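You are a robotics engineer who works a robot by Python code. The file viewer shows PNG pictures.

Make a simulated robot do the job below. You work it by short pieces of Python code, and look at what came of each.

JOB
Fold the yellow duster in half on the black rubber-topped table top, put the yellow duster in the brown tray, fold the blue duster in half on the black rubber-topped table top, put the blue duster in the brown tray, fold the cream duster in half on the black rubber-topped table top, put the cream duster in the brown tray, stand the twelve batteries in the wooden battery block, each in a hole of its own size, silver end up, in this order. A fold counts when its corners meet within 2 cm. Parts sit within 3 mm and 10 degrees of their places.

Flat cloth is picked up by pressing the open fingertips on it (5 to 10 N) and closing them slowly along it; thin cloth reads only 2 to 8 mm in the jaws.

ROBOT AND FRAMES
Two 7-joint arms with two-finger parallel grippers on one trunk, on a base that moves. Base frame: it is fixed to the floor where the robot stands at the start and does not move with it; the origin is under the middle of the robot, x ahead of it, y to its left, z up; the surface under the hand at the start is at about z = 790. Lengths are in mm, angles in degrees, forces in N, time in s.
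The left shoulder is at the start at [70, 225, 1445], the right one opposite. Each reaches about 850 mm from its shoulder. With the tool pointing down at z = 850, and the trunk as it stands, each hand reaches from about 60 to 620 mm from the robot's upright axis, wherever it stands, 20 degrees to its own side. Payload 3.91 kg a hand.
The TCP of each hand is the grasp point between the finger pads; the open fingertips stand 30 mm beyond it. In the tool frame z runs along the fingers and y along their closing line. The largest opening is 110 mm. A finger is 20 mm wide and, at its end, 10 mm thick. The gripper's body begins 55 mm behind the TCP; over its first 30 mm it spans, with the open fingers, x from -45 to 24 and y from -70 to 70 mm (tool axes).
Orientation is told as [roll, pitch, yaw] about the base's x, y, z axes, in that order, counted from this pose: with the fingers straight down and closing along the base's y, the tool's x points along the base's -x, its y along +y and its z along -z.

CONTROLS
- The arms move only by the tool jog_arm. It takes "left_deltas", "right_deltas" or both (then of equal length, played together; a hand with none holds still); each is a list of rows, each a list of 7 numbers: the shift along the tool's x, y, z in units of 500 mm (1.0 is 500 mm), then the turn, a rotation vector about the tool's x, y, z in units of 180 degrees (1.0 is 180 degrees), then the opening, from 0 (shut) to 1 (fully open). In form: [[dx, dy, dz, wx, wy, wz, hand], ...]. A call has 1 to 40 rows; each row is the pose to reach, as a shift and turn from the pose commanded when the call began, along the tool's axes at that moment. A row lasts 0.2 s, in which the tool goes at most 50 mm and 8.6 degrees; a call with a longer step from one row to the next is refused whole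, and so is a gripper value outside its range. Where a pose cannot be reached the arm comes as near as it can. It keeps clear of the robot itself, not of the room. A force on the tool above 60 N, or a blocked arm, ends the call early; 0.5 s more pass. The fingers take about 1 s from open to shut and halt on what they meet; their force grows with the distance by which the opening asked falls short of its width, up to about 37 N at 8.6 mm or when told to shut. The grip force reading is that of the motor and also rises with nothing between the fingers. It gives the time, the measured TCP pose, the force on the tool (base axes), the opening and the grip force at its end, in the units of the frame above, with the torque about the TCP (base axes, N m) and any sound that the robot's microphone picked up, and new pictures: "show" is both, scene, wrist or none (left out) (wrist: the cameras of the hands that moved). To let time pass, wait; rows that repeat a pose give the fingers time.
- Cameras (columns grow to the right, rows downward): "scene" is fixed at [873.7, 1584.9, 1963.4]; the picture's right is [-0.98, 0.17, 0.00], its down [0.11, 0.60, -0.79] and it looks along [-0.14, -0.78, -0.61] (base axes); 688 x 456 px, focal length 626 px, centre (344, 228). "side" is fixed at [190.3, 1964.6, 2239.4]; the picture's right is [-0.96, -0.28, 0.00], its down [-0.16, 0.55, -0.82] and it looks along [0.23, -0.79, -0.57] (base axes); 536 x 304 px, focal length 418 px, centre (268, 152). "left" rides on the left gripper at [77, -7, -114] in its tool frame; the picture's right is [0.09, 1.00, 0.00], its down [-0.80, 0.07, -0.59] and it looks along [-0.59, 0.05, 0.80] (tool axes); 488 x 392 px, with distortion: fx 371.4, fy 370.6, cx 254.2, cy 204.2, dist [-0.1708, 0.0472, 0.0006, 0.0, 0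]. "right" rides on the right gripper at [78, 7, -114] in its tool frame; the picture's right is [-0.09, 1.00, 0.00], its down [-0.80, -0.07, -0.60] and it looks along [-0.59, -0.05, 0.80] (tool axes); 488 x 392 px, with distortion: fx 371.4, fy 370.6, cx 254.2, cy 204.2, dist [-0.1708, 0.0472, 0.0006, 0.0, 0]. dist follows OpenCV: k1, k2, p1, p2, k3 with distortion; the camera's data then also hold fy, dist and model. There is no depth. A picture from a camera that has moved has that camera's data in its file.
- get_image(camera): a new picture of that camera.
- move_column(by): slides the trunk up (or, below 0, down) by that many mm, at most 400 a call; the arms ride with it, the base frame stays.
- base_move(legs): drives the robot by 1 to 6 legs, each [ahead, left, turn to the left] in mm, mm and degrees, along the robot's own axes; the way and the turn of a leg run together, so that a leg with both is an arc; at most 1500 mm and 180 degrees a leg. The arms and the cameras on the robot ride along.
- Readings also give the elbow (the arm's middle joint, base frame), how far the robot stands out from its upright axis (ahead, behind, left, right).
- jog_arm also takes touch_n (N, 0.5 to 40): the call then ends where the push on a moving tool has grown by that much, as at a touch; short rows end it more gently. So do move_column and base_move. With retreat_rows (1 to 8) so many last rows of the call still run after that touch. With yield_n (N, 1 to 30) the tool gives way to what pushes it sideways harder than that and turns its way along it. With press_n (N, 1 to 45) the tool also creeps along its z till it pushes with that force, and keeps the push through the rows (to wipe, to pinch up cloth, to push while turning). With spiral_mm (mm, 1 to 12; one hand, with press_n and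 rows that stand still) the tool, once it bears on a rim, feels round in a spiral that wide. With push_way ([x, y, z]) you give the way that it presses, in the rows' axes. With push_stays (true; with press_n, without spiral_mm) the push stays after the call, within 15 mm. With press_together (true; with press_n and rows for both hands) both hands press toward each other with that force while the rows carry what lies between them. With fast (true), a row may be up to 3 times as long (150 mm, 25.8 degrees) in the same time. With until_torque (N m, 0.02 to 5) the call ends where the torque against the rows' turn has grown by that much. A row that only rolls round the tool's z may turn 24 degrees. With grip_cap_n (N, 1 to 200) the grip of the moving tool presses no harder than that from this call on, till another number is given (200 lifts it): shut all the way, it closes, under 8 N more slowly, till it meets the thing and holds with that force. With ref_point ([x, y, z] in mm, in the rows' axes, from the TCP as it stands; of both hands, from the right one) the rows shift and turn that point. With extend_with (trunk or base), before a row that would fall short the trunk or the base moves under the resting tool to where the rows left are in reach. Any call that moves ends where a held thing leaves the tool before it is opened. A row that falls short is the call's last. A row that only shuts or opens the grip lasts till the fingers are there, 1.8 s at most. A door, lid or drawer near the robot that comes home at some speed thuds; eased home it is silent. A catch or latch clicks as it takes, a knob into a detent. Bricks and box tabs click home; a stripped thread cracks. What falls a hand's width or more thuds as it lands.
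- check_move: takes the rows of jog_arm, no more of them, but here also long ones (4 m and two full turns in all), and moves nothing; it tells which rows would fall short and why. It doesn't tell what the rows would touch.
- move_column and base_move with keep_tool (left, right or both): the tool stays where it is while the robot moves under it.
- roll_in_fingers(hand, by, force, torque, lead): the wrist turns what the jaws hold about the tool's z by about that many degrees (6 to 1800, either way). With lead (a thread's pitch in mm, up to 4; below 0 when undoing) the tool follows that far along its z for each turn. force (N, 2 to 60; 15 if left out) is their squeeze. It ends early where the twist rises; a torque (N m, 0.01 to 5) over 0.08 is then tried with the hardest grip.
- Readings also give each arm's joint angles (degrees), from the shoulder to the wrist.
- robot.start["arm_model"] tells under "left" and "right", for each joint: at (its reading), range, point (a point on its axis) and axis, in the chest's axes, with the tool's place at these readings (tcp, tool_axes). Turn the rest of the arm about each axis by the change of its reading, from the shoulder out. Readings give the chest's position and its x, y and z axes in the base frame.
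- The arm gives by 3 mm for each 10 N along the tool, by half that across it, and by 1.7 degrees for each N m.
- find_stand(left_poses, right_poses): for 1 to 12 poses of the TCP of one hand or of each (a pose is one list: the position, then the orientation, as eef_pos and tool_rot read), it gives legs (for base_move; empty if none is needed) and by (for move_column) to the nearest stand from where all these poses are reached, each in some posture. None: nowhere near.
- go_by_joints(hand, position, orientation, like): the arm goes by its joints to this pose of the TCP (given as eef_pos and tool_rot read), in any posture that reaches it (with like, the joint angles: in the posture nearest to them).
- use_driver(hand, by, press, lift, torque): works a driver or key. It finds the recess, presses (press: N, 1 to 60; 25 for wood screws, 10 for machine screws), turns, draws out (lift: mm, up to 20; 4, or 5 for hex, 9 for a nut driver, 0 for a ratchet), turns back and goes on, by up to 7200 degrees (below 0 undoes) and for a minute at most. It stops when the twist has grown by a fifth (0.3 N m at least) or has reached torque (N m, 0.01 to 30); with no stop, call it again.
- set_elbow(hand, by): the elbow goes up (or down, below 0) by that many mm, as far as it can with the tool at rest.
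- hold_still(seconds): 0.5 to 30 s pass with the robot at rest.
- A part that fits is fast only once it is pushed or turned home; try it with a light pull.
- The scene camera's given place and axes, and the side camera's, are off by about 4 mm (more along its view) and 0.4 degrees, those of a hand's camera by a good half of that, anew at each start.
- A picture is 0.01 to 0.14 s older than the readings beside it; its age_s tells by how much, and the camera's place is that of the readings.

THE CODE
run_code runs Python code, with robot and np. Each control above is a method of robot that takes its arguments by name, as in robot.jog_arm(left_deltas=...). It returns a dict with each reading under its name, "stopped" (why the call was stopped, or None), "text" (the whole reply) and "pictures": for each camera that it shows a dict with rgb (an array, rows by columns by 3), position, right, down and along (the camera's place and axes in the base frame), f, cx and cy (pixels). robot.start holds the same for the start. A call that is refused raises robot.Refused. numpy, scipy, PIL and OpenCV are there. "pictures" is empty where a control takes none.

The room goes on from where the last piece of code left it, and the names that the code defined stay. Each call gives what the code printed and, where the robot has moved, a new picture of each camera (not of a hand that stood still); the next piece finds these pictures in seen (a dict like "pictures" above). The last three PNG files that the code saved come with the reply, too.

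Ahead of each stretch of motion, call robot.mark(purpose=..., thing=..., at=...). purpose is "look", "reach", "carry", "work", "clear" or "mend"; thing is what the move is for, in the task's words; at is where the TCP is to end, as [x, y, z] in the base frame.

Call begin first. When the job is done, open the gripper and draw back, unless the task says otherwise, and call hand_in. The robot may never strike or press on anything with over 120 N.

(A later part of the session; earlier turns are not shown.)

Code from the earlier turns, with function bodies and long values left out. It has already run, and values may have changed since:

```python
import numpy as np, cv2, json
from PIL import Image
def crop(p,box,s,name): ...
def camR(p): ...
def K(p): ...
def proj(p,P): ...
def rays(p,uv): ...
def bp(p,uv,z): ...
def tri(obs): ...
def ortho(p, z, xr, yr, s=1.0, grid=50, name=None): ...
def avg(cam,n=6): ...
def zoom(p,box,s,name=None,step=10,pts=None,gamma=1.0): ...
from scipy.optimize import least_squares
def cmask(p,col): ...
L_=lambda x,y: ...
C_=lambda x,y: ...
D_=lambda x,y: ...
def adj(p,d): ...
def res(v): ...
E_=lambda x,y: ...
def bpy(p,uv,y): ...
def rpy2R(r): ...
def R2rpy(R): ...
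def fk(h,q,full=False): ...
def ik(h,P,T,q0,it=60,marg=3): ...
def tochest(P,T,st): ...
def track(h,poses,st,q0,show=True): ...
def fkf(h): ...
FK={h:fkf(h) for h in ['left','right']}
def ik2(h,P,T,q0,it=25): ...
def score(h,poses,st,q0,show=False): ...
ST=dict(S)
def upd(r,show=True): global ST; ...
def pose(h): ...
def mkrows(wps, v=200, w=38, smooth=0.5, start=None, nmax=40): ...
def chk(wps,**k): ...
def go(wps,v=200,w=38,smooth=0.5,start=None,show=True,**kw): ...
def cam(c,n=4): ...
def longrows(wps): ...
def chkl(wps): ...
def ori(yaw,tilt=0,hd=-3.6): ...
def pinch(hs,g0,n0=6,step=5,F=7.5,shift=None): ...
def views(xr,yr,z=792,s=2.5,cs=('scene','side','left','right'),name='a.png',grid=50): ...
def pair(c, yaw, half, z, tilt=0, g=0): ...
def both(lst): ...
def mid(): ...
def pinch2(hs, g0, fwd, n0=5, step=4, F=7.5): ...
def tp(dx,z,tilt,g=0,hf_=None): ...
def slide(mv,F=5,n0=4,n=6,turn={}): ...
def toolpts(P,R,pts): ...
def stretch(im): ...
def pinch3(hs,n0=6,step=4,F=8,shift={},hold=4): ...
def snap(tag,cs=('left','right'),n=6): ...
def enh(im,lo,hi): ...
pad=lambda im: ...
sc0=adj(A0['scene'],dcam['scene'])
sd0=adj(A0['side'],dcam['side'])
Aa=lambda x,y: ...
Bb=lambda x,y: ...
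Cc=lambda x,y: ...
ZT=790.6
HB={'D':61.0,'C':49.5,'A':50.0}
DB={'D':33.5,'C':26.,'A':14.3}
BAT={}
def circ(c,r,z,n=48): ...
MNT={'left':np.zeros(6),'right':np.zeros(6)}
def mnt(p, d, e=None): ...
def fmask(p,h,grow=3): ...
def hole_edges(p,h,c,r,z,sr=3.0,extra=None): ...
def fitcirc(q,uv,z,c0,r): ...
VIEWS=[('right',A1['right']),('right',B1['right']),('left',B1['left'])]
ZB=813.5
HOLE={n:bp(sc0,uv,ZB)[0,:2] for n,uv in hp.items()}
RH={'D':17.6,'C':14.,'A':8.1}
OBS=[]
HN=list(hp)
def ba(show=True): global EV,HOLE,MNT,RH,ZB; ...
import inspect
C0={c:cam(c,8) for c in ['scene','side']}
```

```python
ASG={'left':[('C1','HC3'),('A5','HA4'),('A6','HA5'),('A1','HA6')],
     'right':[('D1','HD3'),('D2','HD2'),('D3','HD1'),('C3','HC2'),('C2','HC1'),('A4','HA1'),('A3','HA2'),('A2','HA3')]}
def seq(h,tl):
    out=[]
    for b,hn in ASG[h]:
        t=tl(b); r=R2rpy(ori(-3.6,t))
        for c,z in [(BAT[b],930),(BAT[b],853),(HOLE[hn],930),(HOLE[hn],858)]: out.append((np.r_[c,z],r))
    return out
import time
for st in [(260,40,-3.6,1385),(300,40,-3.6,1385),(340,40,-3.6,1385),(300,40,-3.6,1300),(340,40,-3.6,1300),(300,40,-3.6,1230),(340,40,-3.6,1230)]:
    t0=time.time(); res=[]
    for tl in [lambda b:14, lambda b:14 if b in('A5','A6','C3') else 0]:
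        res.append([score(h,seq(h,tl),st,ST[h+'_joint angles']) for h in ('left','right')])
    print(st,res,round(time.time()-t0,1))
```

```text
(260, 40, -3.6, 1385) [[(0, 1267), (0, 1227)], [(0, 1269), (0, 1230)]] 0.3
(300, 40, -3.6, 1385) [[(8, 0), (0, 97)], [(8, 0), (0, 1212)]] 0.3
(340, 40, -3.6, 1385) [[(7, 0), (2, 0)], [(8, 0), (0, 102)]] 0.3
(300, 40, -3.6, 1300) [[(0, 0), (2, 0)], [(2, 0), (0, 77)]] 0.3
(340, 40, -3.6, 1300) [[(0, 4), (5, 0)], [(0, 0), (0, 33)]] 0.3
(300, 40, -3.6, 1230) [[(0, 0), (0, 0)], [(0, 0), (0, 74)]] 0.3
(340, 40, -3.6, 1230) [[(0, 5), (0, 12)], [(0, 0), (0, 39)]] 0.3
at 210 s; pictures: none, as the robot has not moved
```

```python
def table(h,st,q0,tl,yw=lambda b:-3.6):
    q=np.array(q0,float)
    for b,hn in ASG[h]:
        R=ori(yw(b),tl(b)); s=b
        for c,z in [(BAT[b],853),(HOLE[hn],930),(HOLE[hn],858)]:
            p,t=tochest(np.r_[c,z],R,st); q,ep,mg=ik2(h,p,t,q,it=40); s+='  %s e%d m%d el%d'%(q.round().astype(int).tolist(),ep,mg,FK[h](q)[2][3][2]+st[3])
        print(s)
for st in [(340,40,-3.6,1385),(340,40,-3.6,1320)]:
    print(st)
    for h in ('left','right'): table(h,st,ST[h+'_joint angles'],lambda b:14)
```

```text
(340, 40, -3.6, 1385)
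C1  [53, 37, -102, 99, -48, -45, 139] e0 m33 el1232  [63, 42, -95, 101, -61, -35, 141] e0 m23 el1278  [56, 38, -98, 90, -48, -36, 131] e0 m35 el1245
A5  [61, 24, -95, 54, -48, -18, 115] e0 m35 el1248  [63, 6, -89, 66, -67, -34, 143] e0 m16 el1251  [56, 3, -91, 55, -55, -35, 131] e0 m25 el1219
A6  [61, 11, -92, 39, -50, -17, 112] e0 m33 el1240  [61, 9, -88, 76, -70, -39, 149] e0 m13 el1239  [53, 7, -90, 65, -57, -41, 136] e0 m27 el1207
A1  [44, 22, -89, 90, -58, -54, 141] e0 m26 el1179  [55, 11, -85, 83, -75, -46, 153] e0 m8 el1218  [48, 10, -87, 73, -59, -48, 138] e0 m25 el1188
D1  [6, 5, -15, 81, -9, -71, 24] e0 m28 el1089  [30, -18, -48, 55, -2, -79, 53] e0 m5 el1148  [35, -20, -53, 35, -12, -64, 66] e0 m2 el1167
D2  [-8, 27, -17, 100, -40, -64, 64] e0 m44 el1114  [27, -8, -44, 67, -26, -81, 71] e0 m15 el1129  [31, -8, -52, 52, -23, -67, 74] e0 m15 el1139
D3  [20, 29, -18, 65, -51, -50, 60] e0 m33 el1142  [25, -1, -38, 74, -43, -81, 81] e0 m22 el1119  [29, 2, -51, 62, -35, -67, 83] e0 m24 el1130
C3  [39, 7, -42, 46, -39, -54, 71] e0 m29 el1162  [23, -4, -48, 77, -42, -84, 90] e0 m19 el1115  [28, -2, -60, 65, -35, -70, 92] e0 m21 el1125
C2  [15, 38, -79, 111, -26, -72, 106] e0 m32 el1146  [17, 2, -40, 86, -50, -85, 90] e0 m25 el1102  [24, 7, -56, 74, -40, -70, 93] e0 m30 el1116
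A4  [8, 52, -33, 89, -49, -37, 84] e0 m34 el1197  [26, 11, -33, 79, -68, -73, 98] e0 m16 el1126  [28, 15, -47, 70, -47, -61, 88] e0 m37 el1133
A3  [7, 50, -37, 96, -48, -44, 90] e0 m36 el1185  [16, 9, -27, 88, -67, -80, 94] e0 m17 el1104  [22, 18, -46, 79, -46, -65, 89] e0 m37 el1120
A2  [9, 33, -45, 98, -45, -63, 93] e0 m39 el1130  [6, 9, -25, 98, -58, -85, 84] e0 m26 el1091  [15, 20, -45, 88, -43, -69, 88] e0 m41 el1111
(340, 40, -3.6, 1320)
C1  [61, 39, -100, 109, -61, -43, 152] e0 m20 el1199  [77, 43, -101, 109, -67, -28, 152] e0 m16 el1267  [68, 41, -103, 101, -57, -32, 143] e0 m27 el1229
A5  [72, 29, -101, 67, -54, -15, 126] e0 m30 el1231  [78, 7, -99, 76, -71, -22, 157] e0 m12 el1254  [68, 5, -99, 66, -64, -27, 147] e0 m20 el1207
A6  [71, 17, -101, 55, -55, -14, 126] e0 m28 el1224  [76, 9, -98, 85, -74, -26, 164] e0 m8 el1248  [65, 8, -97, 76, -67, -33, 152] e0 m17 el1194
A1  [54, 21, -91, 99, -74, -49, 161] e0 m9 el1151  [74, 11, -97, 92, -78, -30, 170] e0 m1 el1237  [61, 11, -94, 83, -71, -40, 157] e0 m13 el1176
D1  [5, 4, -11, 91, -13, -82, 25] e0 m26 el1023  [30, -18, -46, 65, -2, -89, 51] e0 m5 el1083  [31, -17, -49, 53, -10, -77, 60] e0 m5 el1086
D2  [-16, 7, 0, 112, -35, -80, 37] e0 m29 el1027  [25, -10, -40, 77, -15, -92, 57] e0 m12 el1060  [26, -8, -45, 67, -16, -81, 61] e0 m14 el1060
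D3  [13, 10, 13, 79, -46, -77, 32] e0 m32 el1037  [19, -5, -32, 86, -26, -94, 59] e0 m17 el1045  [21, -1, -39, 76, -25, -82, 63] e0 m21 el1046
C3  [30, 3, -23, 63, -33, -74, 53] e0 m26 el1068  [17, -7, -44, 88, -24, -96, 68] e0 m16 el1042  [19, -3, -50, 79, -22, -84, 72] e0 m19 el1043
C2  [-3, 37, -59, 123, -22, -82, 87] e0 m20 el1070  [11, -1, -37, 98, -23, -97, 60] e0 m17 el1029  [13, 3, -43, 88, -22, -85, 65] e0 m26 el1031
A4  [-3, 0, 29, 100, -55, -80, 27] e0 m22 el1019  [13, -2, -18, 94, -32, -94, 49] e0 m20 el1032  [14, 5, -25, 85, -30, -82, 55] e0 m27 el1033
A3  [-11, 1, 17, 107, -52, -79, 36] e0 m24 el1022  [6, -1, -19, 103, -32, -96, 50] e0 m18 el1023  [7, 7, -26, 93, -30, -83, 57] e0 m29 el1026
A2  [-11, 15, -19, 111, -33, -81, 56] e0 m33 el1029  [0, 2, -22, 110, -29, -97, 51] e0 m18 el1019  [1, 10, -29, 101, -28, -84, 58] e0 m30 el1023
at 210 s; pictures: none, as the robot has not moved
```

```python
for st in [(340,80,-3.6,1385),(350,100,-3.6,1385)]:
    print(st)
    for h in ('left','right'): table(h,st,ST[h+'_joint angles'],lambda b:14)
```

```text
(340, 80, -3.6, 1385)
C1  [51, 30, -99, 95, -52, -47, 142] e0 m29 el1216  [62, 35, -93, 98, -64, -37, 145] e0 m19 el1264  [55, 32, -96, 87, -51, -38, 134] e0 m32 el1232
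A5  [60, 18, -93, 50, -49, -20, 116] e0 m34 el1242  [61, -1, -86, 58, -67, -37, 139] e0 m16 el1244  [54, -5, -87, 45, -54, -38, 126] e0 m17 el1213
A6  [59, 4, -86, 31, -50, -21, 108] e0 m26 el1233  [56, 2, -81, 67, -72, -45, 144] e0 m12 el1221  [50, 0, -84, 57, -56, -45, 129] e0 m22 el1194
A1  [39, 15, -82, 84, -59, -59, 137] e0 m25 el1157  [45, 3, -71, 75, -78, -59, 143] e0 m6 el1178  [41, 4, -76, 67, -56, -57, 126] e0 m26 el1162
D1  [5, 6, -8, 81, -13, -71, 21] e0 m28 el1089  [25, -13, -46, 64, 1, -81, 46] e0 m10 el1129  [29, -14, -49, 48, -7, -68, 57] e0 m9 el1139
D2  [-14, 19, -4, 99, -38, -65, 47] e0 m42 el1104  [22, -4, -40, 74, -19, -83, 59] e0 m19 el1114  [25, -3, -47, 61, -18, -70, 63] e0 m19 el1121
D3  [17, 25, -4, 63, -47, -55, 44] e0 m36 el1130  [19, 2, -33, 81, -36, -83, 68] e0 m24 el1107  [23, 5, -43, 68, -30, -69, 71] e0 m28 el1115
C3  [34, 9, -33, 50, -35, -58, 60] e0 m32 el1148  [17, 1, -43, 84, -36, -86, 79] e0 m23 el1102  [22, 3, -54, 72, -30, -72, 83] e0 m26 el1111
C2  [7, 45, -72, 115, -17, -69, 94] e0 m29 el1163  [13, 5, -35, 91, -48, -85, 83] e0 m28 el1096  [20, 12, -50, 80, -39, -70, 87] e0 m34 el1110
A4  [4, 51, -24, 85, -51, -35, 77] e0 m33 el1193  [23, 13, -26, 81, -68, -73, 92] e0 m15 el1120  [24, 18, -41, 73, -47, -61, 83] e0 m37 el1128
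A3  [1, 50, -28, 94, -49, -41, 83] e0 m35 el1185  [13, 11, -21, 91, -69, -79, 90] e0 m15 el1101  [18, 21, -40, 82, -46, -64, 84] e0 m37 el1118
A2  [4, 36, -38, 99, -45, -60, 87] e0 m39 el1135  [2, 10, -18, 101, -59, -83, 79] e0 m24 el1089  [10, 23, -38, 90, -43, -67, 82] e0 m41 el1110
(350, 100, -3.6, 1385)
C1  [50, 27, -97, 94, -54, -49, 144] e0 m27 el1205  [60, 32, -92, 98, -67, -39, 148] e0 m17 el1255  [53, 30, -94, 87, -53, -40, 135] e0 m31 el1223
A5  [60, 17, -92, 52, -50, -23, 118] e0 m33 el1237  [60, -4, -83, 55, -68, -40, 139] e0 m16 el1238  [52, -8, -83, 43, -53, -41, 123] e0 m15 el1207
A6  [57, 3, -82, 33, -50, -26, 107] e0 m25 el1226  [51, -1, -75, 65, -73, -52, 140] e0 m11 el1203  [46, -3, -79, 55, -55, -51, 125] e0 m20 el1181
A1  [34, 12, -78, 82, -57, -64, 131] e0 m26 el1140  [27, -3, -51, 76, -67, -80, 117] e0 m16 el1126  [32, 1, -67, 67, -48, -66, 111] e0 m23 el1137
D1  [3, 6, -5, 83, -15, -71, 20] e0 m29 el1088  [22, -9, -46, 70, 3, -83, 44] e0 m13 el1118  [24, -10, -48, 56, -4, -70, 52] e0 m13 el1124
D2  [-17, 15, 3, 101, -37, -65, 40] e0 m38 el1102  [18, -2, -39, 80, -14, -84, 53] e0 m21 el1105  [21, -1, -44, 67, -14, -72, 57] e0 m22 el1110
D3  [15, 23, 4, 64, -46, -58, 36] e0 m38 el1122  [15, 3, -30, 86, -31, -84, 61] e0 m26 el1099  [19, 7, -40, 74, -27, -71, 65] e0 m30 el1106
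C3  [30, 10, -27, 55, -34, -60, 54] e0 m33 el1136  [13, 3, -42, 90, -31, -86, 73] e0 m26 el1096  [18, 6, -52, 78, -27, -74, 77] e0 m29 el1104
C2  [3, 49, -70, 117, -11, -67, 87] e0 m27 el1174  [9, 7, -32, 95, -47, -86, 79] e0 m29 el1092  [16, 15, -47, 84, -38, -71, 85] e0 m37 el1106
A4  [0, 51, -18, 85, -51, -34, 74] e0 m32 el1192  [19, 14, -22, 85, -69, -75, 89] e0 m14 el1113  [21, 20, -37, 76, -47, -62, 80] e0 m37 el1123
A3  [-3, 51, -22, 94, -48, -40, 80] e0 m35 el1188  [10, 12, -17, 94, -70, -79, 88] e0 m13 el1098  [14, 23, -36, 85, -46, -64, 82] e0 m37 el1116
A2  [0, 38, -34, 101, -44, -59, 85] e0 m39 el1140  [-1, 10, -14, 103, -60, -83, 76] e0 m24 el1088  [6, 25, -35, 93, -42, -67, 79] e0 m41 el1110
at 210 s; pictures: none, as the robot has not moved
```

```python
robot.mark(purpose="reach",thing="the batteries",at=[872,274,897])
r=upd(robot.base_move(legs=[[83.6,-187.2,0]]))
print(ST['left_elbow'],ST['right_elbow'])
```

```text
t 212.6 stopped: None base [341.6, 81.6, -3.6] chest [348.3, 85.8, 1384.0]
  left [872.2 271.6 896.6] [  0.1   0.  -93.7] F [ 0.8  0.8 -1. ] gap 29.8 grip 0.0 q [  82.   30. -123.   74.  -52.    2.   47.]
  right [863.5  92.3 896.2] [ 0.   0.3 86. ] F [ 0.4  2.7 -0.8] gap 49.0 grip 0.1 q [ 38. -10. -32.  45. -58. -76.  -2.]
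[697.0, 426.0, 1336.0] [596.0, -96.0, 1165.0]
at 213 s; pictures: scene, right, left, side
```

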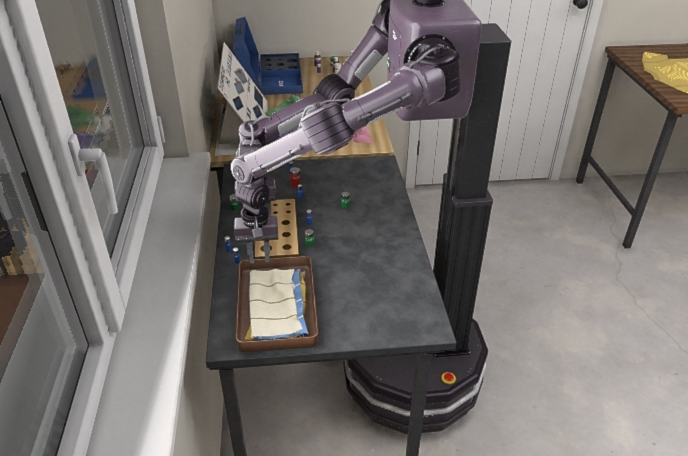

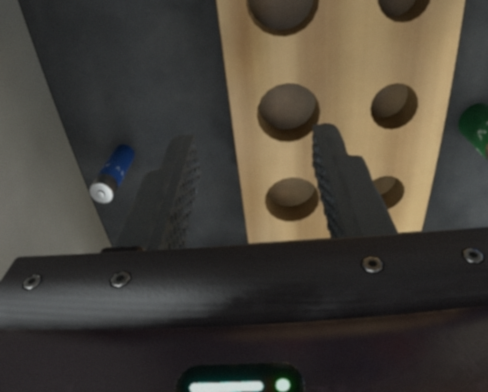

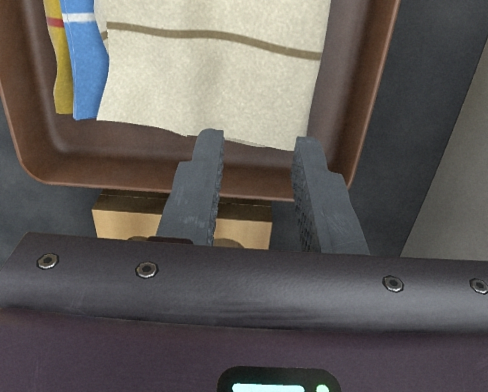

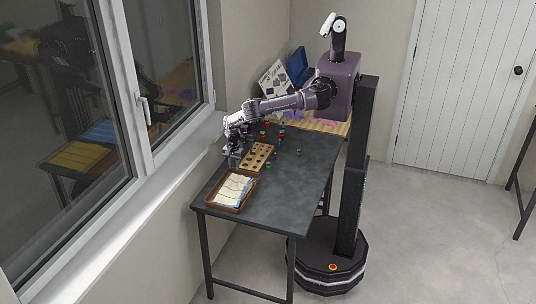

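```python
C1s=snap('C1',('left','right'),10)
p=C1s['right']; q=mnt(p,MNT['right'])
pts=np.vstack([proj(q,circ(HOLE[n],RH[n[1]],ZB,24)) for n in ['HD1','HD2','HD3','HC1','HC2','HC3']]+[proj(q,circ(HOLE[n],RH[n[1]],ZB-19,24)) for n in ['HD2','HC2']])
zoom(p,(210,0,488,250),4,'a.png',step=20,pts=pts,gamma=0.8)
zoom(p,(70,130,160,220),10,'b.png',step=10,gamma=0.8)
for n in ['HD1','HD2','HD3','HC1','HC2','HC3']:
    uv=hole_edges(p,'right',HOLE[n],RH[n[1]],ZB)
    if len(uv)>10:
        c,e,b=fitcirc(q,uv,ZB,HOLE[n],RH[n[1]]); print(n,len(uv),(c-HOLE[n]).round(2),round(e,2),round(b,2))
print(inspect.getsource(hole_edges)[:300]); print(len(VIEWS),len(OBS),[(h,p['tcp'][0].round()) for h,p in VIEWS])
```

```text
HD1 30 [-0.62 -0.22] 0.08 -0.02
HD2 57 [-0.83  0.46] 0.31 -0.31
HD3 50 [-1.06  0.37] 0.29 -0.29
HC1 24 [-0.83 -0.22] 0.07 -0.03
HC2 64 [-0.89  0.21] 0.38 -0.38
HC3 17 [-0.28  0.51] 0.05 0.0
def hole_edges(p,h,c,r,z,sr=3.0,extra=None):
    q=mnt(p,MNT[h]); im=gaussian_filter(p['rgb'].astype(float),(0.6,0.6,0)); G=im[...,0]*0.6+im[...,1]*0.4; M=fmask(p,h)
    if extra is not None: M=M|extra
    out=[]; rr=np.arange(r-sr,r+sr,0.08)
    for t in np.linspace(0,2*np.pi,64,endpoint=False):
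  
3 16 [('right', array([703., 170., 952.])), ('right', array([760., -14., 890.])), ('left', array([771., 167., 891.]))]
at 213 s; pictures: a.png, b.png
```

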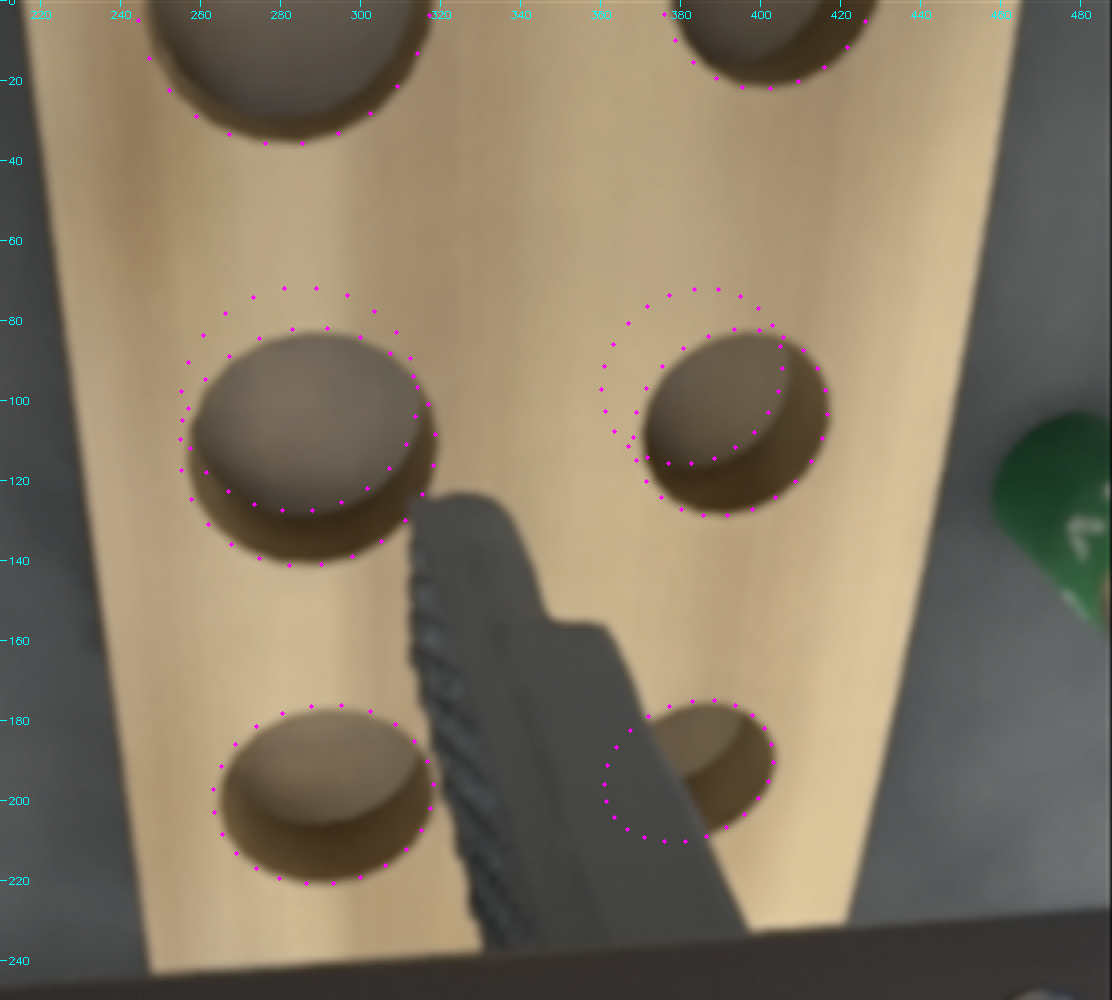

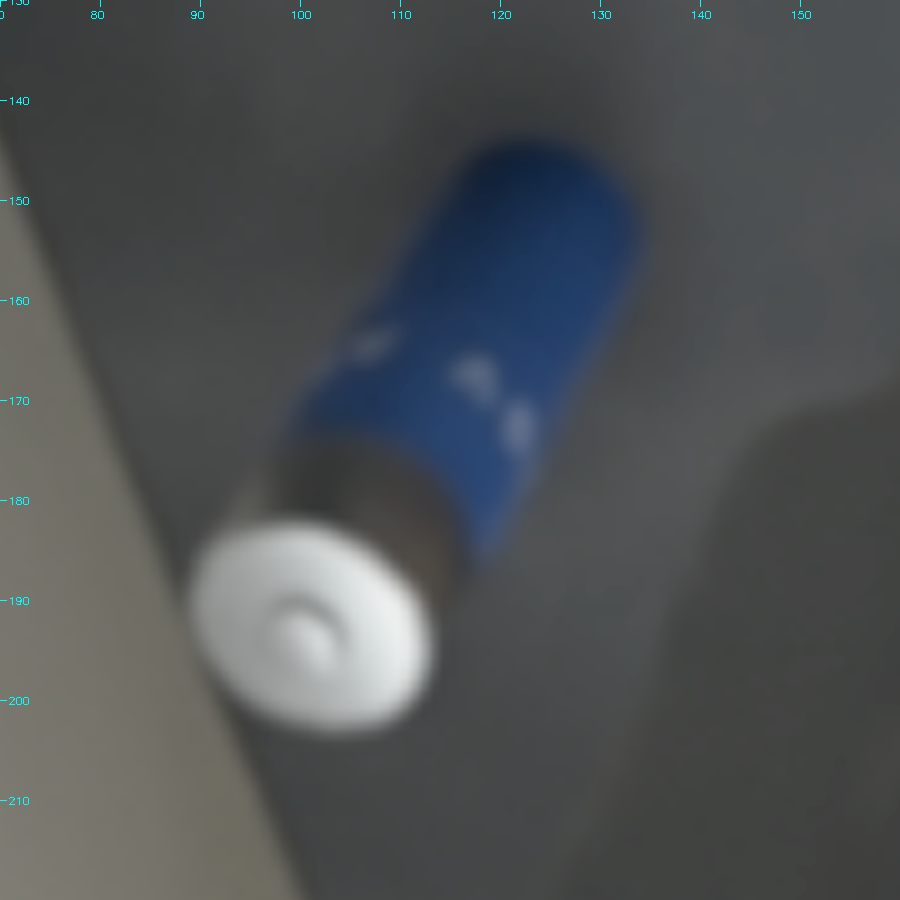

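```python
TILT=14; RB=ori(-3.6,TILT); ZD=RB[:,2]
GD={'A':21,'C':21,'D':24}; OPN={'A':34,'C':46,'D':54}; REL={'A':26,'C':37,'D':44}; SHUT={'A':0,'C':16,'D':24}
def gpose(xy,k,zbot=ZT):
    # TCP for a battery of size k whose axis is at xy and whose foot is at zbot
    c=np.r_[xy,zbot+HB[k]-GD[k]/2]
    return c-ZD*(30-GD[k]/2/np.cos(np.radians(TILT)))
up=lambda z:np.array([0,0,z],float)
PL=gpose(BAT['C1'],'C')+up(38); PR=gpose(BAT['D3'],'D')+up(42)
print(PL,PR,R2rpy(RB))
P0l,R0l=pose('left'); P0r,R0r=pose('right')
W={'left':[((P0l+PL)/2+up(12),ori(-48,7),40),(PL,RB,46)],'right':[((P0r+PR)/2+up(16),ori(41,7),50),(PR,RB,54)]}
r=chk(W,v=200)
```

```text
[714.78891041 132.57575323 886.20887179] [ 855.79065367 -310.99548167  898.70887179] [-3.97569335e-16 -1.40000000e+01 -3.60000000e+00]
rows 15 check: every row is in reach
at 213 s; pictures: scene, side
```

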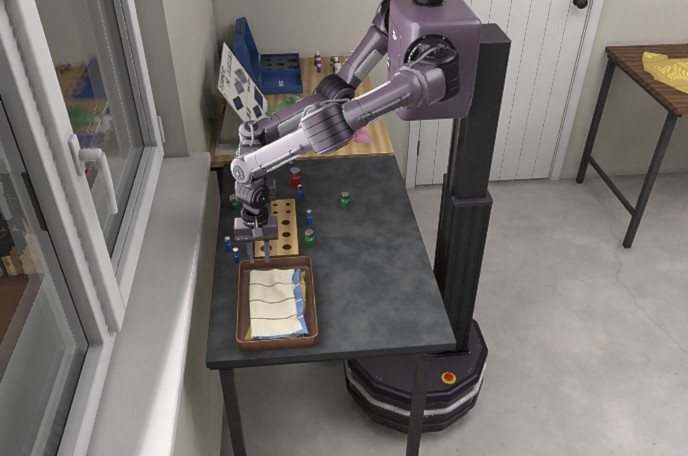

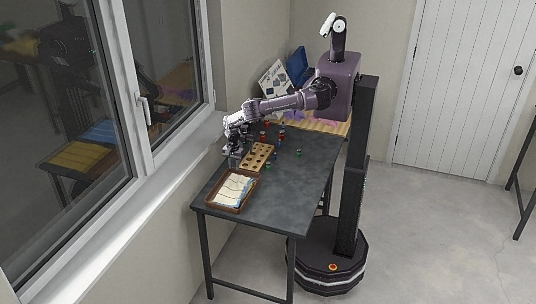

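```python
robot.mark(purpose="reach",thing="green battery (left hand) and red battery (right hand)",at=PL.round().tolist())
r=go(W,v=200)
E0=snap('E0',('left','right'),10)
Image.fromarray(np.hstack([zoom(E0[h],(0,0,488,260),2,step=40) for h in('left','right')])).save('a.png')
```

```text
t 216.9 stopped: None base [341.5, 81.7, -3.6] chest [346.0, 84.7, 1383.4]
  left [714.6 132.6 886.2] [  0.  -14.1  -3.6] F [0.1 0.4 1.2] gap 44.2 grip 0.1 q [  60.   29. -104.  102.  -59.  -45.  156.]
  right [ 855.  -310.1  898.5] [  0.  -14.1  -3.4] F [-1.2 -2.1 -1.5] gap 55.0 grip 0.1 q [ 13.  14.  16.  75. -49. -71.  32.]
  TEXT: ["left joints allow a turn about the tool's z of: [360.0, -200.0]", "right joints allow a turn about the tool's z of: [220.0, -270.0]"]
at 217 s; pictures: scene, right, left, side, a.png
```

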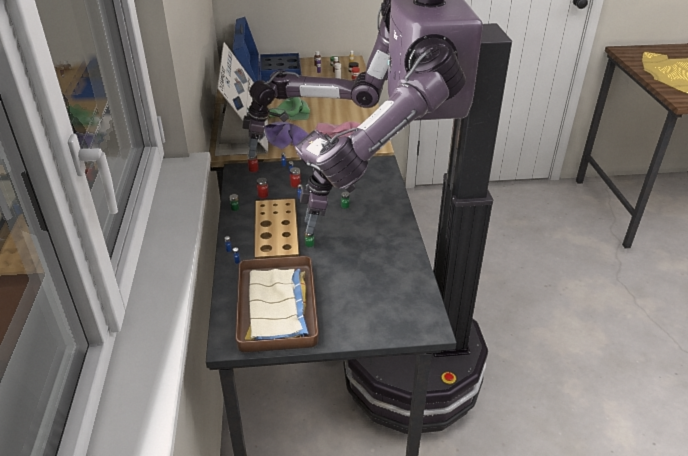

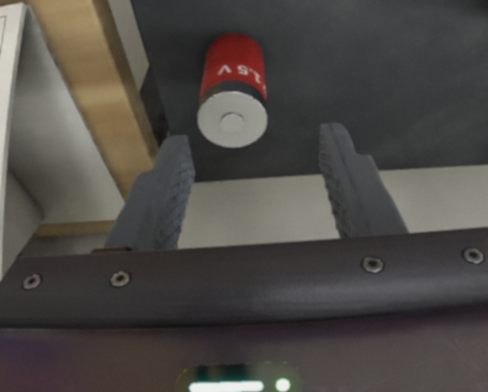

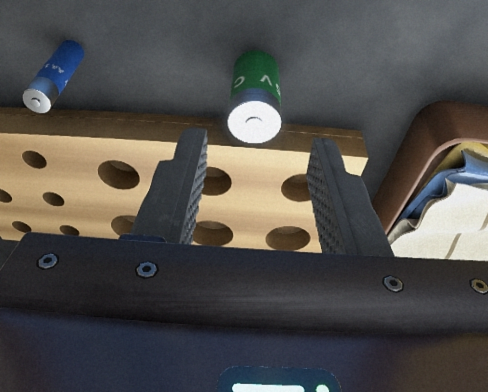

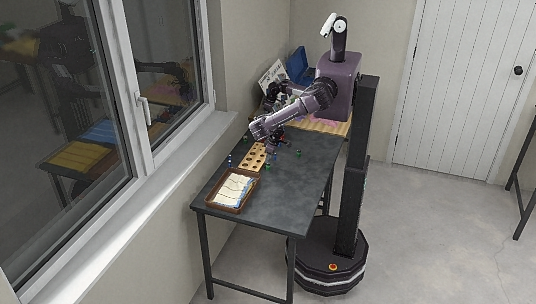

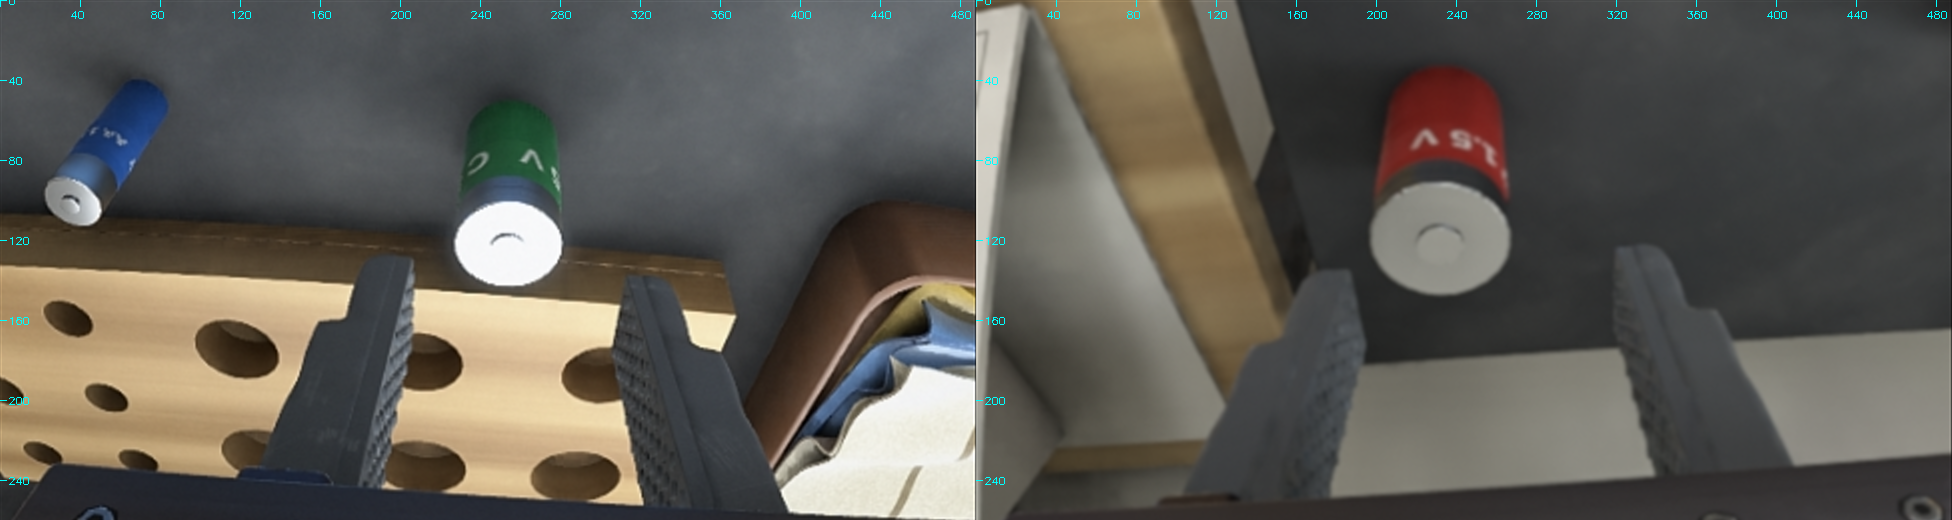

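```python
from scipy.ndimage import gaussian_filter,map_coordinates
def basis(u):
    a=np.cross([0,1,0],u); a/=np.linalg.norm(a); return a,np.cross(u,a)
def cylmodel(q,F,u,r,H,n=48):
    # sample points of the outline: list of (kind, 3D point, 3D outward direction)
    a,b=basis(u); C=q['position']; out=[]
    v=C-F; v=v-u*(v@u); d=np.linalg.norm(v); t0=np.arctan2(v@b,v@a); dt=np.arccos(r/d)
    e=lambda t:a*np.cos(t)+b*np.sin(t)
    for t in np.linspace(0,2*np.pi,n,endpoint=False): out.append(('t',F+u*H+r*e(t),e(t)))
    for t in np.linspace(t0-dt*0.85,t0+dt*0.85,n//2): out.append(('b',F+r*e(t),e(t)))
    for s in (-1,1):
        for z in np.linspace(3,H*0.72,14): out.append(('s',F+u*z+r*e(t0+s*dt),e(t0+s*dt)))
    return out
CH={'D':np.array([1,-.5,-.5]),'C':np.array([-.5,1,-.5]),'A':np.array([-.5,-.5,1])}
def cyl_edges(p,h,k,F,u=np.array([0,0,1.]),sr=4,q=None,kinds='tbs',grow=2,extra=None):
    q=mnt(p,MNT[h]) if q is None else q
    im=gaussian_filter(p['rgb'].astype(float),(0.5,0.5,0)); M=fmask(p,h,grow).astype(bool)
    if extra is not None: M=M|extra
    ss=np.arange(-sr-3,sr+3.01,0.1); out=[]
    for kind,X,nv in cylmodel(q,np.array(F,float),u,RBAT[k],HBODY[k]):
        if kind not in kinds: continue
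        tg=u if kind=='s' else np.cross(u,nv)
        p0,p1,p2=proj(q,[X,X+0.2*tg,X+0.2*nv]); t=(p1-p0)/np.linalg.norm(p1-p0); n=np.array([t[1],-t[0]]); n*=np.sign(n@(p2-p0))
        uv=p0+ss[:,None]*n
        if (uv<1).any() or (uv[:,0]>486).any() or (uv[:,1]>300).any(): continue
        col=np.stack([map_coordinates(im[...,c],uv.T[::-1],order=3,prefilter=False) for c in range(3)],1)
        g=col.mean(1) if kind=='t' else col@CH[k]
        d=-np.gradient(g); j=30+d[30:-30].argmax()
        if j<=31 or j>=len(ss)-32: continue
        if M[int(round(uv[j,1])),int(round(uv[j,0]))]: continue
        gi,go_=g[j-25],g[j+25]
        if gi-go_<(25 if kind=='t' else 9): continue
        w=d[j-15:j+16].clip(0); w=(w-0.3*w.max()).clip(0); s=(ss[j-15:j+16]*w).sum()/w.sum()
        out.append((kind,p0+s*n))
    return out
def cyl_res(q,ed,F,u,r,H,bias={'t':0,'b':0,'s':0}):
    if not ed: return np.zeros(0)
    ks=np.array([e[0] for e in ed]); d=rays(q,np.array([e[1] for e in ed])); C=q['position']; res=np.zeros(len(ed)); sc=np.linalg.norm(F+u*H/2-C)/371
    for kind,O in (('t',F+u*H),('b',F)):
        m=ks==kind
        if m.any():
            X=C+d[m]*(((O-C)@u)/(d[m]@u))[:,None]; e=X-O; rr=np.linalg.norm(e,axis=1); e/=rr[:,None]
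            tg=np.cross(u,e); nn=np.cross(tg,d[m]); nn/=np.linalg.norm(nn,axis=1,keepdims=True)
            res[m]=(rr-r)*np.abs((nn*e).sum(1))-bias[kind]*sc
    m=ks=='s'
    if m.any():
        n=np.cross(d[m],u); n/=np.linalg.norm(n,axis=1,keepdims=True); res[m]=np.abs(n@(F-C))-r-bias['s']*sc
    return res
RBAT={'D':16.75,'C':13.0,'A':7.15}; HBODY={'D':59.5,'C':48.5,'A':49.3}
UZ=np.array([0,0,1.])
def findbat(p,h,k,xy,zb=ZT,free=False,kinds='tbs',verbose=True):
    q=mnt(p,MNT[h]); xy=np.array(xy,float)
    for sr in (9,4,2.5):
        ed=cyl_edges(p,h,k,np.r_[xy,zb],sr=sr,kinds=kinds)
        o=least_squares(lambda v:cyl_res(q,ed,np.r_[v,zb],UZ,RBAT[k],HBODY[k]),xy,loss='soft_l1',f_scale=0.25); xy=o.x
    if verbose:
        ks=np.array([e[0] for e in ed]); print(k,xy.round(2),{c:(int((ks==c).sum()),round(float(np.median(o.fun[ks==c])),2),round(float(o.fun[ks==c].std()),2)) for c in 'tbs' if (ks==c).any()})
    if free:
        o=least_squares(lambda v:cyl_res(q,ed,np.r_[v[:2],zb],UZ,v[2],v[3],{'t':v[4],'b':0,'s':0}),np.r_[xy,RBAT[k],HBODY[k],0],loss='soft_l1',f_scale=0.2); print('   free x,y,r,H,topbias',o.x.round(2),o.fun.std().round(2))
    return xy,ed
def showfit(p,h,k,F,ed,u=UZ,s=6,m=14):
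    q=mnt(p,MNT[h]); uv=proj(q,[X for _,X,_ in cylmodel(q,np.array(F,float),u,RBAT[k],HBODY[k])]); c=(uv.min(0)+uv.max(0))/2; w=max(np.ptp(uv,axis=0))/2+m; s=600/(2*w)
    im=zoom(p,(c[0]-w,c[1]-w,c[0]+w,c[1]+w),s,step=0,gamma=0.8)[:599,:599].copy()
    for a in uv: cv2.circle(im,tuple(int(round(x)) for x in (a-c+w)*s),1,(255,255,0),-1)
    for _,a in ed: cv2.circle(im,tuple(int(round(x)) for x in (a-c+w)*s),2,(255,0,255),-1)
    return im
ims=[]
for p,h,b,x0 in [(E0['left'],'left','C1',BAT['C1']),(E0['left'],'left','A1',BAT['A1']),(E0['right'],'right','D3',BAT['D3']+[0,-6]),(C1s['right'],'right','A6',BAT['A6'])]:
    xy,ed=findbat(p,h,b[0],x0,free=True); print('   ',b,(xy-BAT[b]).round(1)); ims.append(showfit(p,h,b[0],np.r_[xy,ZT],ed))
Image.fromarray(np.vstack([np.hstack(ims[:2]),np.hstack(ims[2:])])).save('a.png')
```

```text
C [720.36 129.88] {'t': (47, -0.5, 0.48), 'b': (24, -0.31, 0.13), 's': (23, -0.19, 0.2)}
   free x,y,r,H,topbias [ 7.2048e+02  1.2983e+02  1.2770e+01  4.7290e+01 -3.0000e-01] 0.14
    C1 [ 0.9 -2.4]
A [712.57  33.2 ] {'t': (10, 0.09, 0.63), 'b': (4, -0.34, 0.54), 's': (9, -0.33, 0.53)}
   free x,y,r,H,topbias [709.96  32.42   4.38  50.41   1.37] 0.51
    A1 [ 4.1 -3.4]
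D [ 860.88 -320.73] {'t': (48, -0.26, 0.25), 'b': (24, -0.38, 0.08), 's': (28, -0.17, 0.22)}
   free x,y,r,H,topbias [ 8.6122e+02 -3.2079e+02  1.6640e+01  5.8540e+01  1.2000e-01] 0.14
    D3 [ 0.8 -9.5]
A [957.89 118.58] {'t': (48, -0.14, 0.27), 'b': (24, -0.87, 0.09), 's': (27, -0.1, 0.23)}
   free x,y,r,H,topbias [ 9.5873e+02  1.1943e+02  7.1000e+00  4.7450e+01 -3.0000e-02] 0.17
    A6 [ 0.8 -6.7]
at 217 s; pictures: a.png
```

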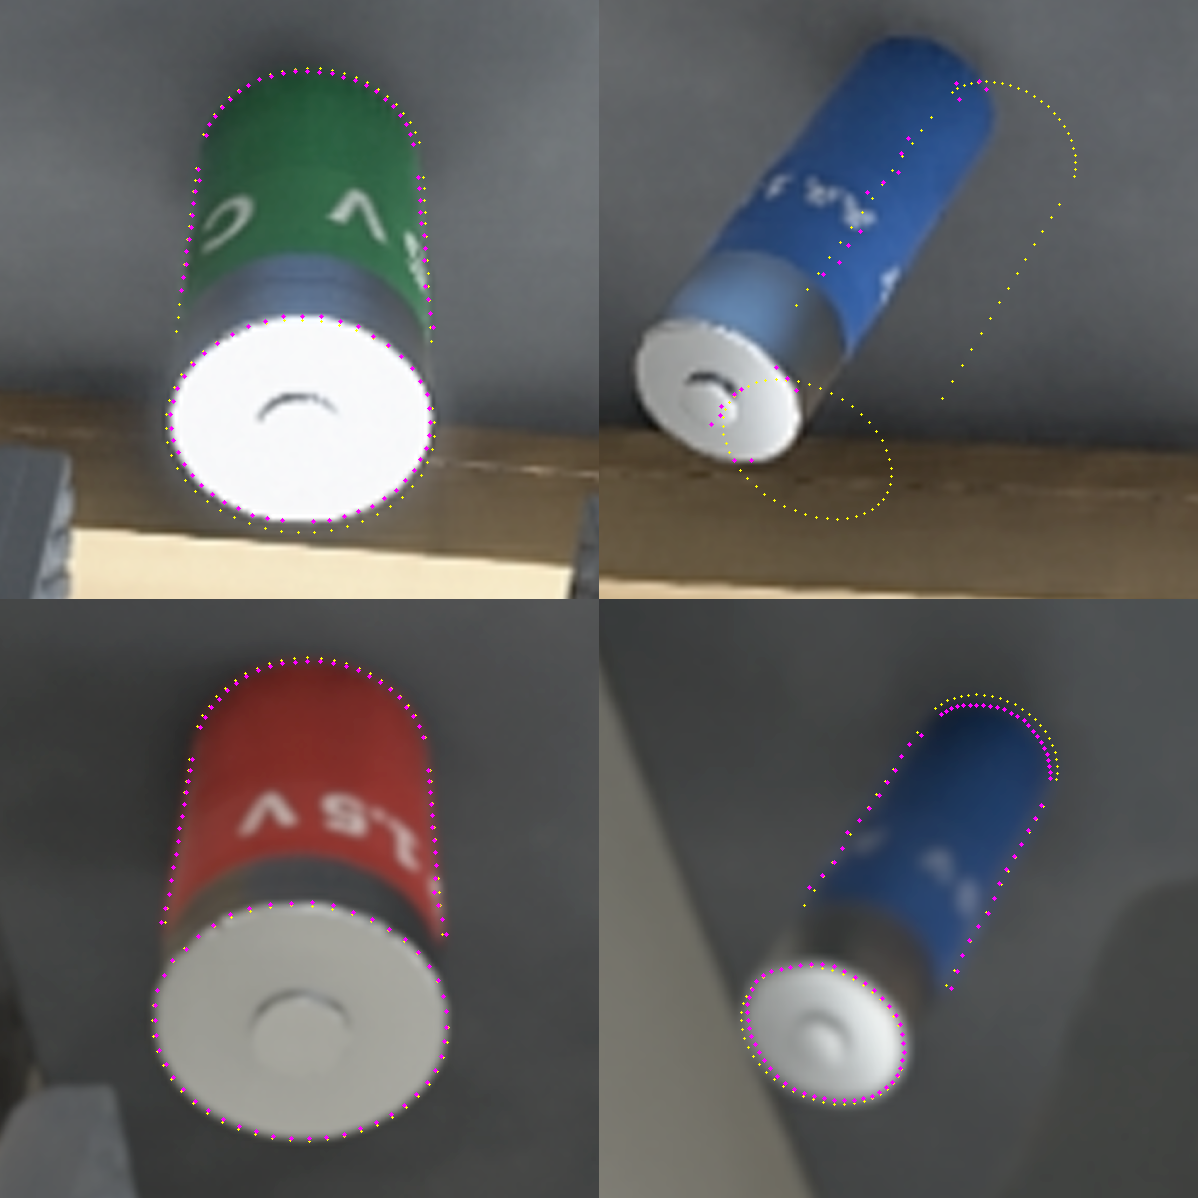

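```python
def coarse(p,h,k,xy,zb=ZT,R=14,step=3.5):
    best=None
    for dx in np.arange(-R/2,R/2+0.1,step):
        for dy in np.arange(-R,R+0.1,step):
            c=np.array(xy)+[dx,dy]; n=len(cyl_edges(p,h,k,np.r_[c,zb],sr=4))
            if best is None or n>best[0]: best=(n,c)
    return best[1]
RBAT.update(C=12.8,D=16.65,A=7.1); HBODY.update(C=47.6,D=58.8,A=48.5)
BAT['C1']=np.array([720.4,129.8]); BAT['D3']=np.array([861.1,-320.8]); BAT['A6']=np.array([958.3,119.0])
BAT['A1'],ed=findbat(E0['left'],'left','A',coarse(E0['left'],'left','A',BAT['A1']),free=True)
PG=gpose(BAT['C1'],'C')
robot.mark(purpose="reach",thing="green battery",at=PG.round().tolist())
r=go({'left':[(PG+up(24),RB,42),(PG,RB,38)]},v=90,smooth=0.4)
E1=snap('E1',('left',),10)['left']; print(PG)
xy,ed=findbat(E1,'left','C',BAT['C1'],free=True)
Image.fromarray(showfit(E1,'left','C',np.r_[xy,ZT],ed)).save('a.png')
xy2,ed=findbat(E1,'left','A',BAT['A1'],free=True)
```

```text
A [707.27  26.52] {'t': (48, -0.17, 0.2), 'b': (24, -0.34, 0.04), 's': (28, -0.01, 0.14)}
   free x,y,r,H,topbias [ 7.0759e+02  2.6190e+01  7.0800e+00  4.7750e+01 -1.1000e-01] 0.12
t 218.4 stopped: None base [341.5, 81.7, -3.6] chest [346.0, 84.6, 1383.4]
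  left [715.5 129.9 847.7] [  0.1 -14.   -3.7] F [-0.4  2.2  0.5] gap 38.2 grip 0.0 q [  57.   27. -107.   96.  -51.  -44.  149.]
  right [ 855.4 -309.9  898.3] [  0.  -14.1  -3.4] F [-1.3 -1.4 -1. ] gap 55.0 grip 0.1 q [ 13.  14.  16.  75. -49. -71.  32.]
  TEXT: ["left joints allow a turn about the tool's z of: [350.0, -190.0]"]
[715.76944258 130.09132998 848.20887179]
C [720.22 129.73] {'t': (36, -0.22, 0.2), 'b': (24, -0.01, 0.11), 's': (23, -0.07, 0.12)}
   free x,y,r,H,topbias [ 7.2016e+02  1.2973e+02  1.2710e+01  4.7370e+01 -2.4000e-01] 0.13
A [707.24  26.22] {'t': (23, 0.11, 0.33), 'b': (24, -0.16, 0.04), 's': (26, -0.05, 0.22)}
   free x,y,r,H,topbias [7.074e+02 2.606e+01 7.070e+00 4.782e+01 8.000e-02] 0.14
at 218 s; pictures: scene, left, side, a.png
```

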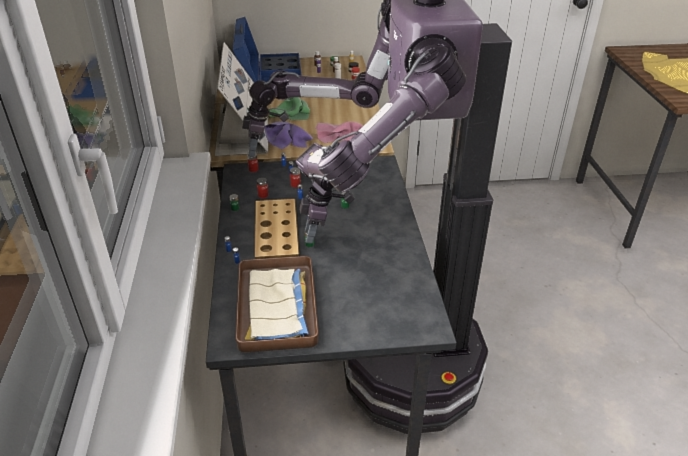

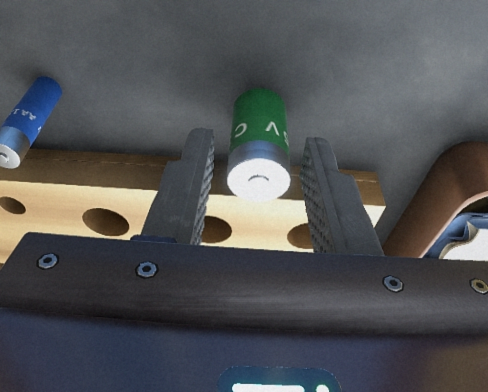

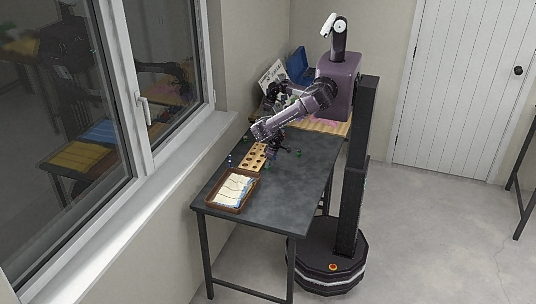

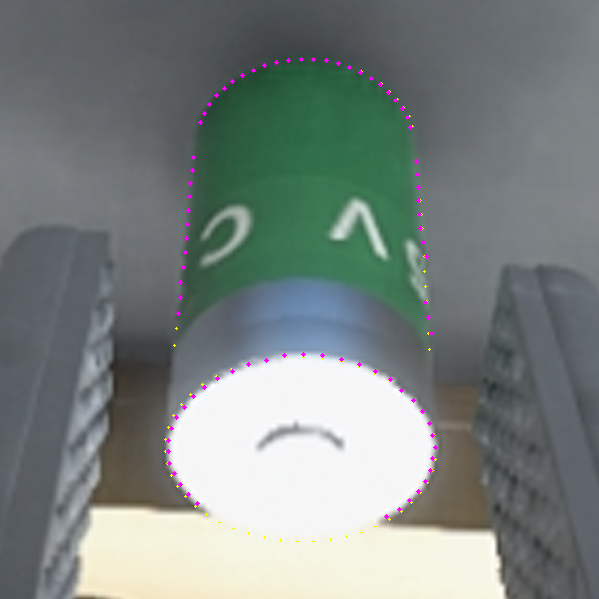

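```python
h='left'
VW=[E0[h],E1]
EDS=[(i,b,cyl_edges(p,h,b[0],np.r_[BAT[b],ZT],sr=2.5)) for i,p in enumerate(VW) for b in('C1','A1')]
HE=[(i,n,hole_edges(p,h,HOLE[n],RH[n[1]],ZB)) for i,p in enumerate(VW) for n in HN]
HE=[x for x in HE if len(x[2])>=14]; print([(i,n,len(uv)) for i,n,uv in HE])
for i,n,uv in HE:
    c,e,b=fitcirc(mnt(VW[i],MNT[h]),uv,ZB,HOLE[n],RH[n[1]]); print(i,n,len(uv),(c-HOLE[n]).round(2),round(e,2),round(b,2))
def res(v):
    qs=[mnt(p,MNT[h]) for p in VW]; r=[]
    for i,b,ed in EDS:
        j=0 if b=='C1' else 4
        r+=list(cyl_res(qs[i],ed,np.r_[v[j:j+2],v[8]],UZ,v[j+2],v[j+3]-v[8],{'t':v[9],'b':v[10],'s':0}))
    for i,n,uv in HE:
        X=bp(qs[i],uv,v[11])[:,:2]; r+=list(0.7*(np.linalg.norm(X-HOLE[n]-v[12:14],axis=1)-RH[n[1]]-v[14]))
    return np.array(r)
o=least_squares(res,np.r_[BAT['C1'],12.8,838.2,BAT['A1'],7.1,839,ZT,0,0,ZB,0,0,0],loss='soft_l1',f_scale=0.2)
sd=np.sqrt(np.diag(np.linalg.inv(o.jac.T@o.jac)))*0.15
for n,a,b in zip('Cx Cy Cr Ctop Ax Ay Ar Atop zfoot bias_t bias_b ZB hdx hdy hdr'.split(),o.x,sd): print(n,round(a,2),'+-',round(b,2))
print(o.fun.std())
```

```text
[(0, 'HD2', 22), (0, 'HD3', 33), (0, 'HC1', 46), (0, 'HC2', 33), (0, 'HC3', 30), (0, 'HA2', 25), (0, 'HA5', 64), (0, 'HA6', 64), (1, 'HC1', 31), (1, 'HC2', 20), (1, 'HC3', 14), (1, 'HA6', 42)]
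0 HD2 22 [ 1.02 -1.05] 0.1 -0.03
0 HD3 33 [ 0.74 -0.63] 0.21 -0.14
0 HC1 46 [ 1.1  -0.79] 0.14 -0.14
0 HC2 33 [ 0.67 -1.05] 0.05 -0.02
0 HC3 30 [ 0.28 -0.35] 0.15 -0.04
0 HA2 25 [ 1.55 -2.2 ] 0.07 -0.03
0 HA5 64 [ 1.39 -1.61] 0.25 -0.25
0 HA6 64 [ 1.25 -1.49] 0.22 -0.22
1 HC1 31 [ 1.42 -1.18] 0.08 -0.03
1 HC2 20 [ 0.93 -1.06] 0.07 -0.01
1 HC3 14 [ 0.56 -0.48] 0.06 0.0
1 HA6 42 [ 1.26 -2.06] 0.11 -0.09
Cx 720.57 +- 0.15
Cy 129.77 +- 0.02
Cr 12.76 +- 0.03
Ctop 837.67 +- 0.17
Ax 707.8 +- 0.12
Ay 25.84 +- 0.13
Ar 7.14 +- 0.02
Atop 838.01 +- 0.16
zfoot 789.77 +- 0.21
bias_t -0.19 +- 0.04
bias_b -0.38 +- 0.11
ZB 815.61 +- 0.04
hdx 0.07 +- 0.05
hdy -0.73 +- 0.03
hdr -0.25 +- 0.01
0.18785504000015638
at 218 s; pictures: none, as the robot has not moved
```

```python
import matplotlib; matplotlib.use('Agg'); import matplotlib.pyplot as plt
ex=np.array([np.cos(np.radians(-4)),np.sin(np.radians(-4)),0]); ey=np.array([-ex[1],ex[0],0])
fig,ax=plt.subplots(2,2,figsize=(16,10))
for i,p in enumerate([E0['left'],E1]):
    q=mnt(p,MNT['left']); im=p['rgb'].astype(float)
    for j,y in enumerate([55,178]):
        O=np.r_[HOLE['HC2'],815.3]+ey*(y-102)
        ss=np.arange(-42,-22,0.05)
        prof=np.mean([[map_coordinates(im[...,c],proj(q,O+ey*d+ss[:,None]*ex).T[::-1],order=1) for c in range(3)] for d in np.linspace(-5,5,21)],0)
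        g=np.gradient(gaussian_filter(prof[0],4)); s0=ss[g.argmax()]
        zz=np.arange(783,820,0.1)
        prof=np.mean([[map_coordinates(im[...,c],proj(q,O+ey*d+s0*ex+(zz-815.3)[:,None]*UZ).T[::-1],order=1) for c in range(3)] for d in np.linspace(-5,5,21)],0)
        for c,cc in enumerate('rgb'): ax[i,j].plot(815.3-zz,prof[c],cc)
        ax[i,j].plot(815.3-zz,prof[0]-prof[2],'k'); ax[i,j].set_ylim(-15,130); ax[i,j].set_xticks(range(-4,33,2)); ax[i,j].grid(); ax[i,j].set_title('view %d y %d s0 %.2f'%(i,y,s0))
plt.tight_layout(); plt.savefig('a.png',dpi=80); plt.close()
zoom(E0['left'],(60,95,380,175),5,'b.png',step=20,gamma=0.6);
```

```text
Traceback (most recent call last):
  File "code90", line 1, in <module>
    import matplotlib; matplotlib.use('Agg'); import matplotlib.pyplot as plt
    ^^^^^^^^^^^^^^^^^
ModuleNotFoundError: No module named 'matplotlib'
at 218 s; pictures: none, as the robot has not moved
```

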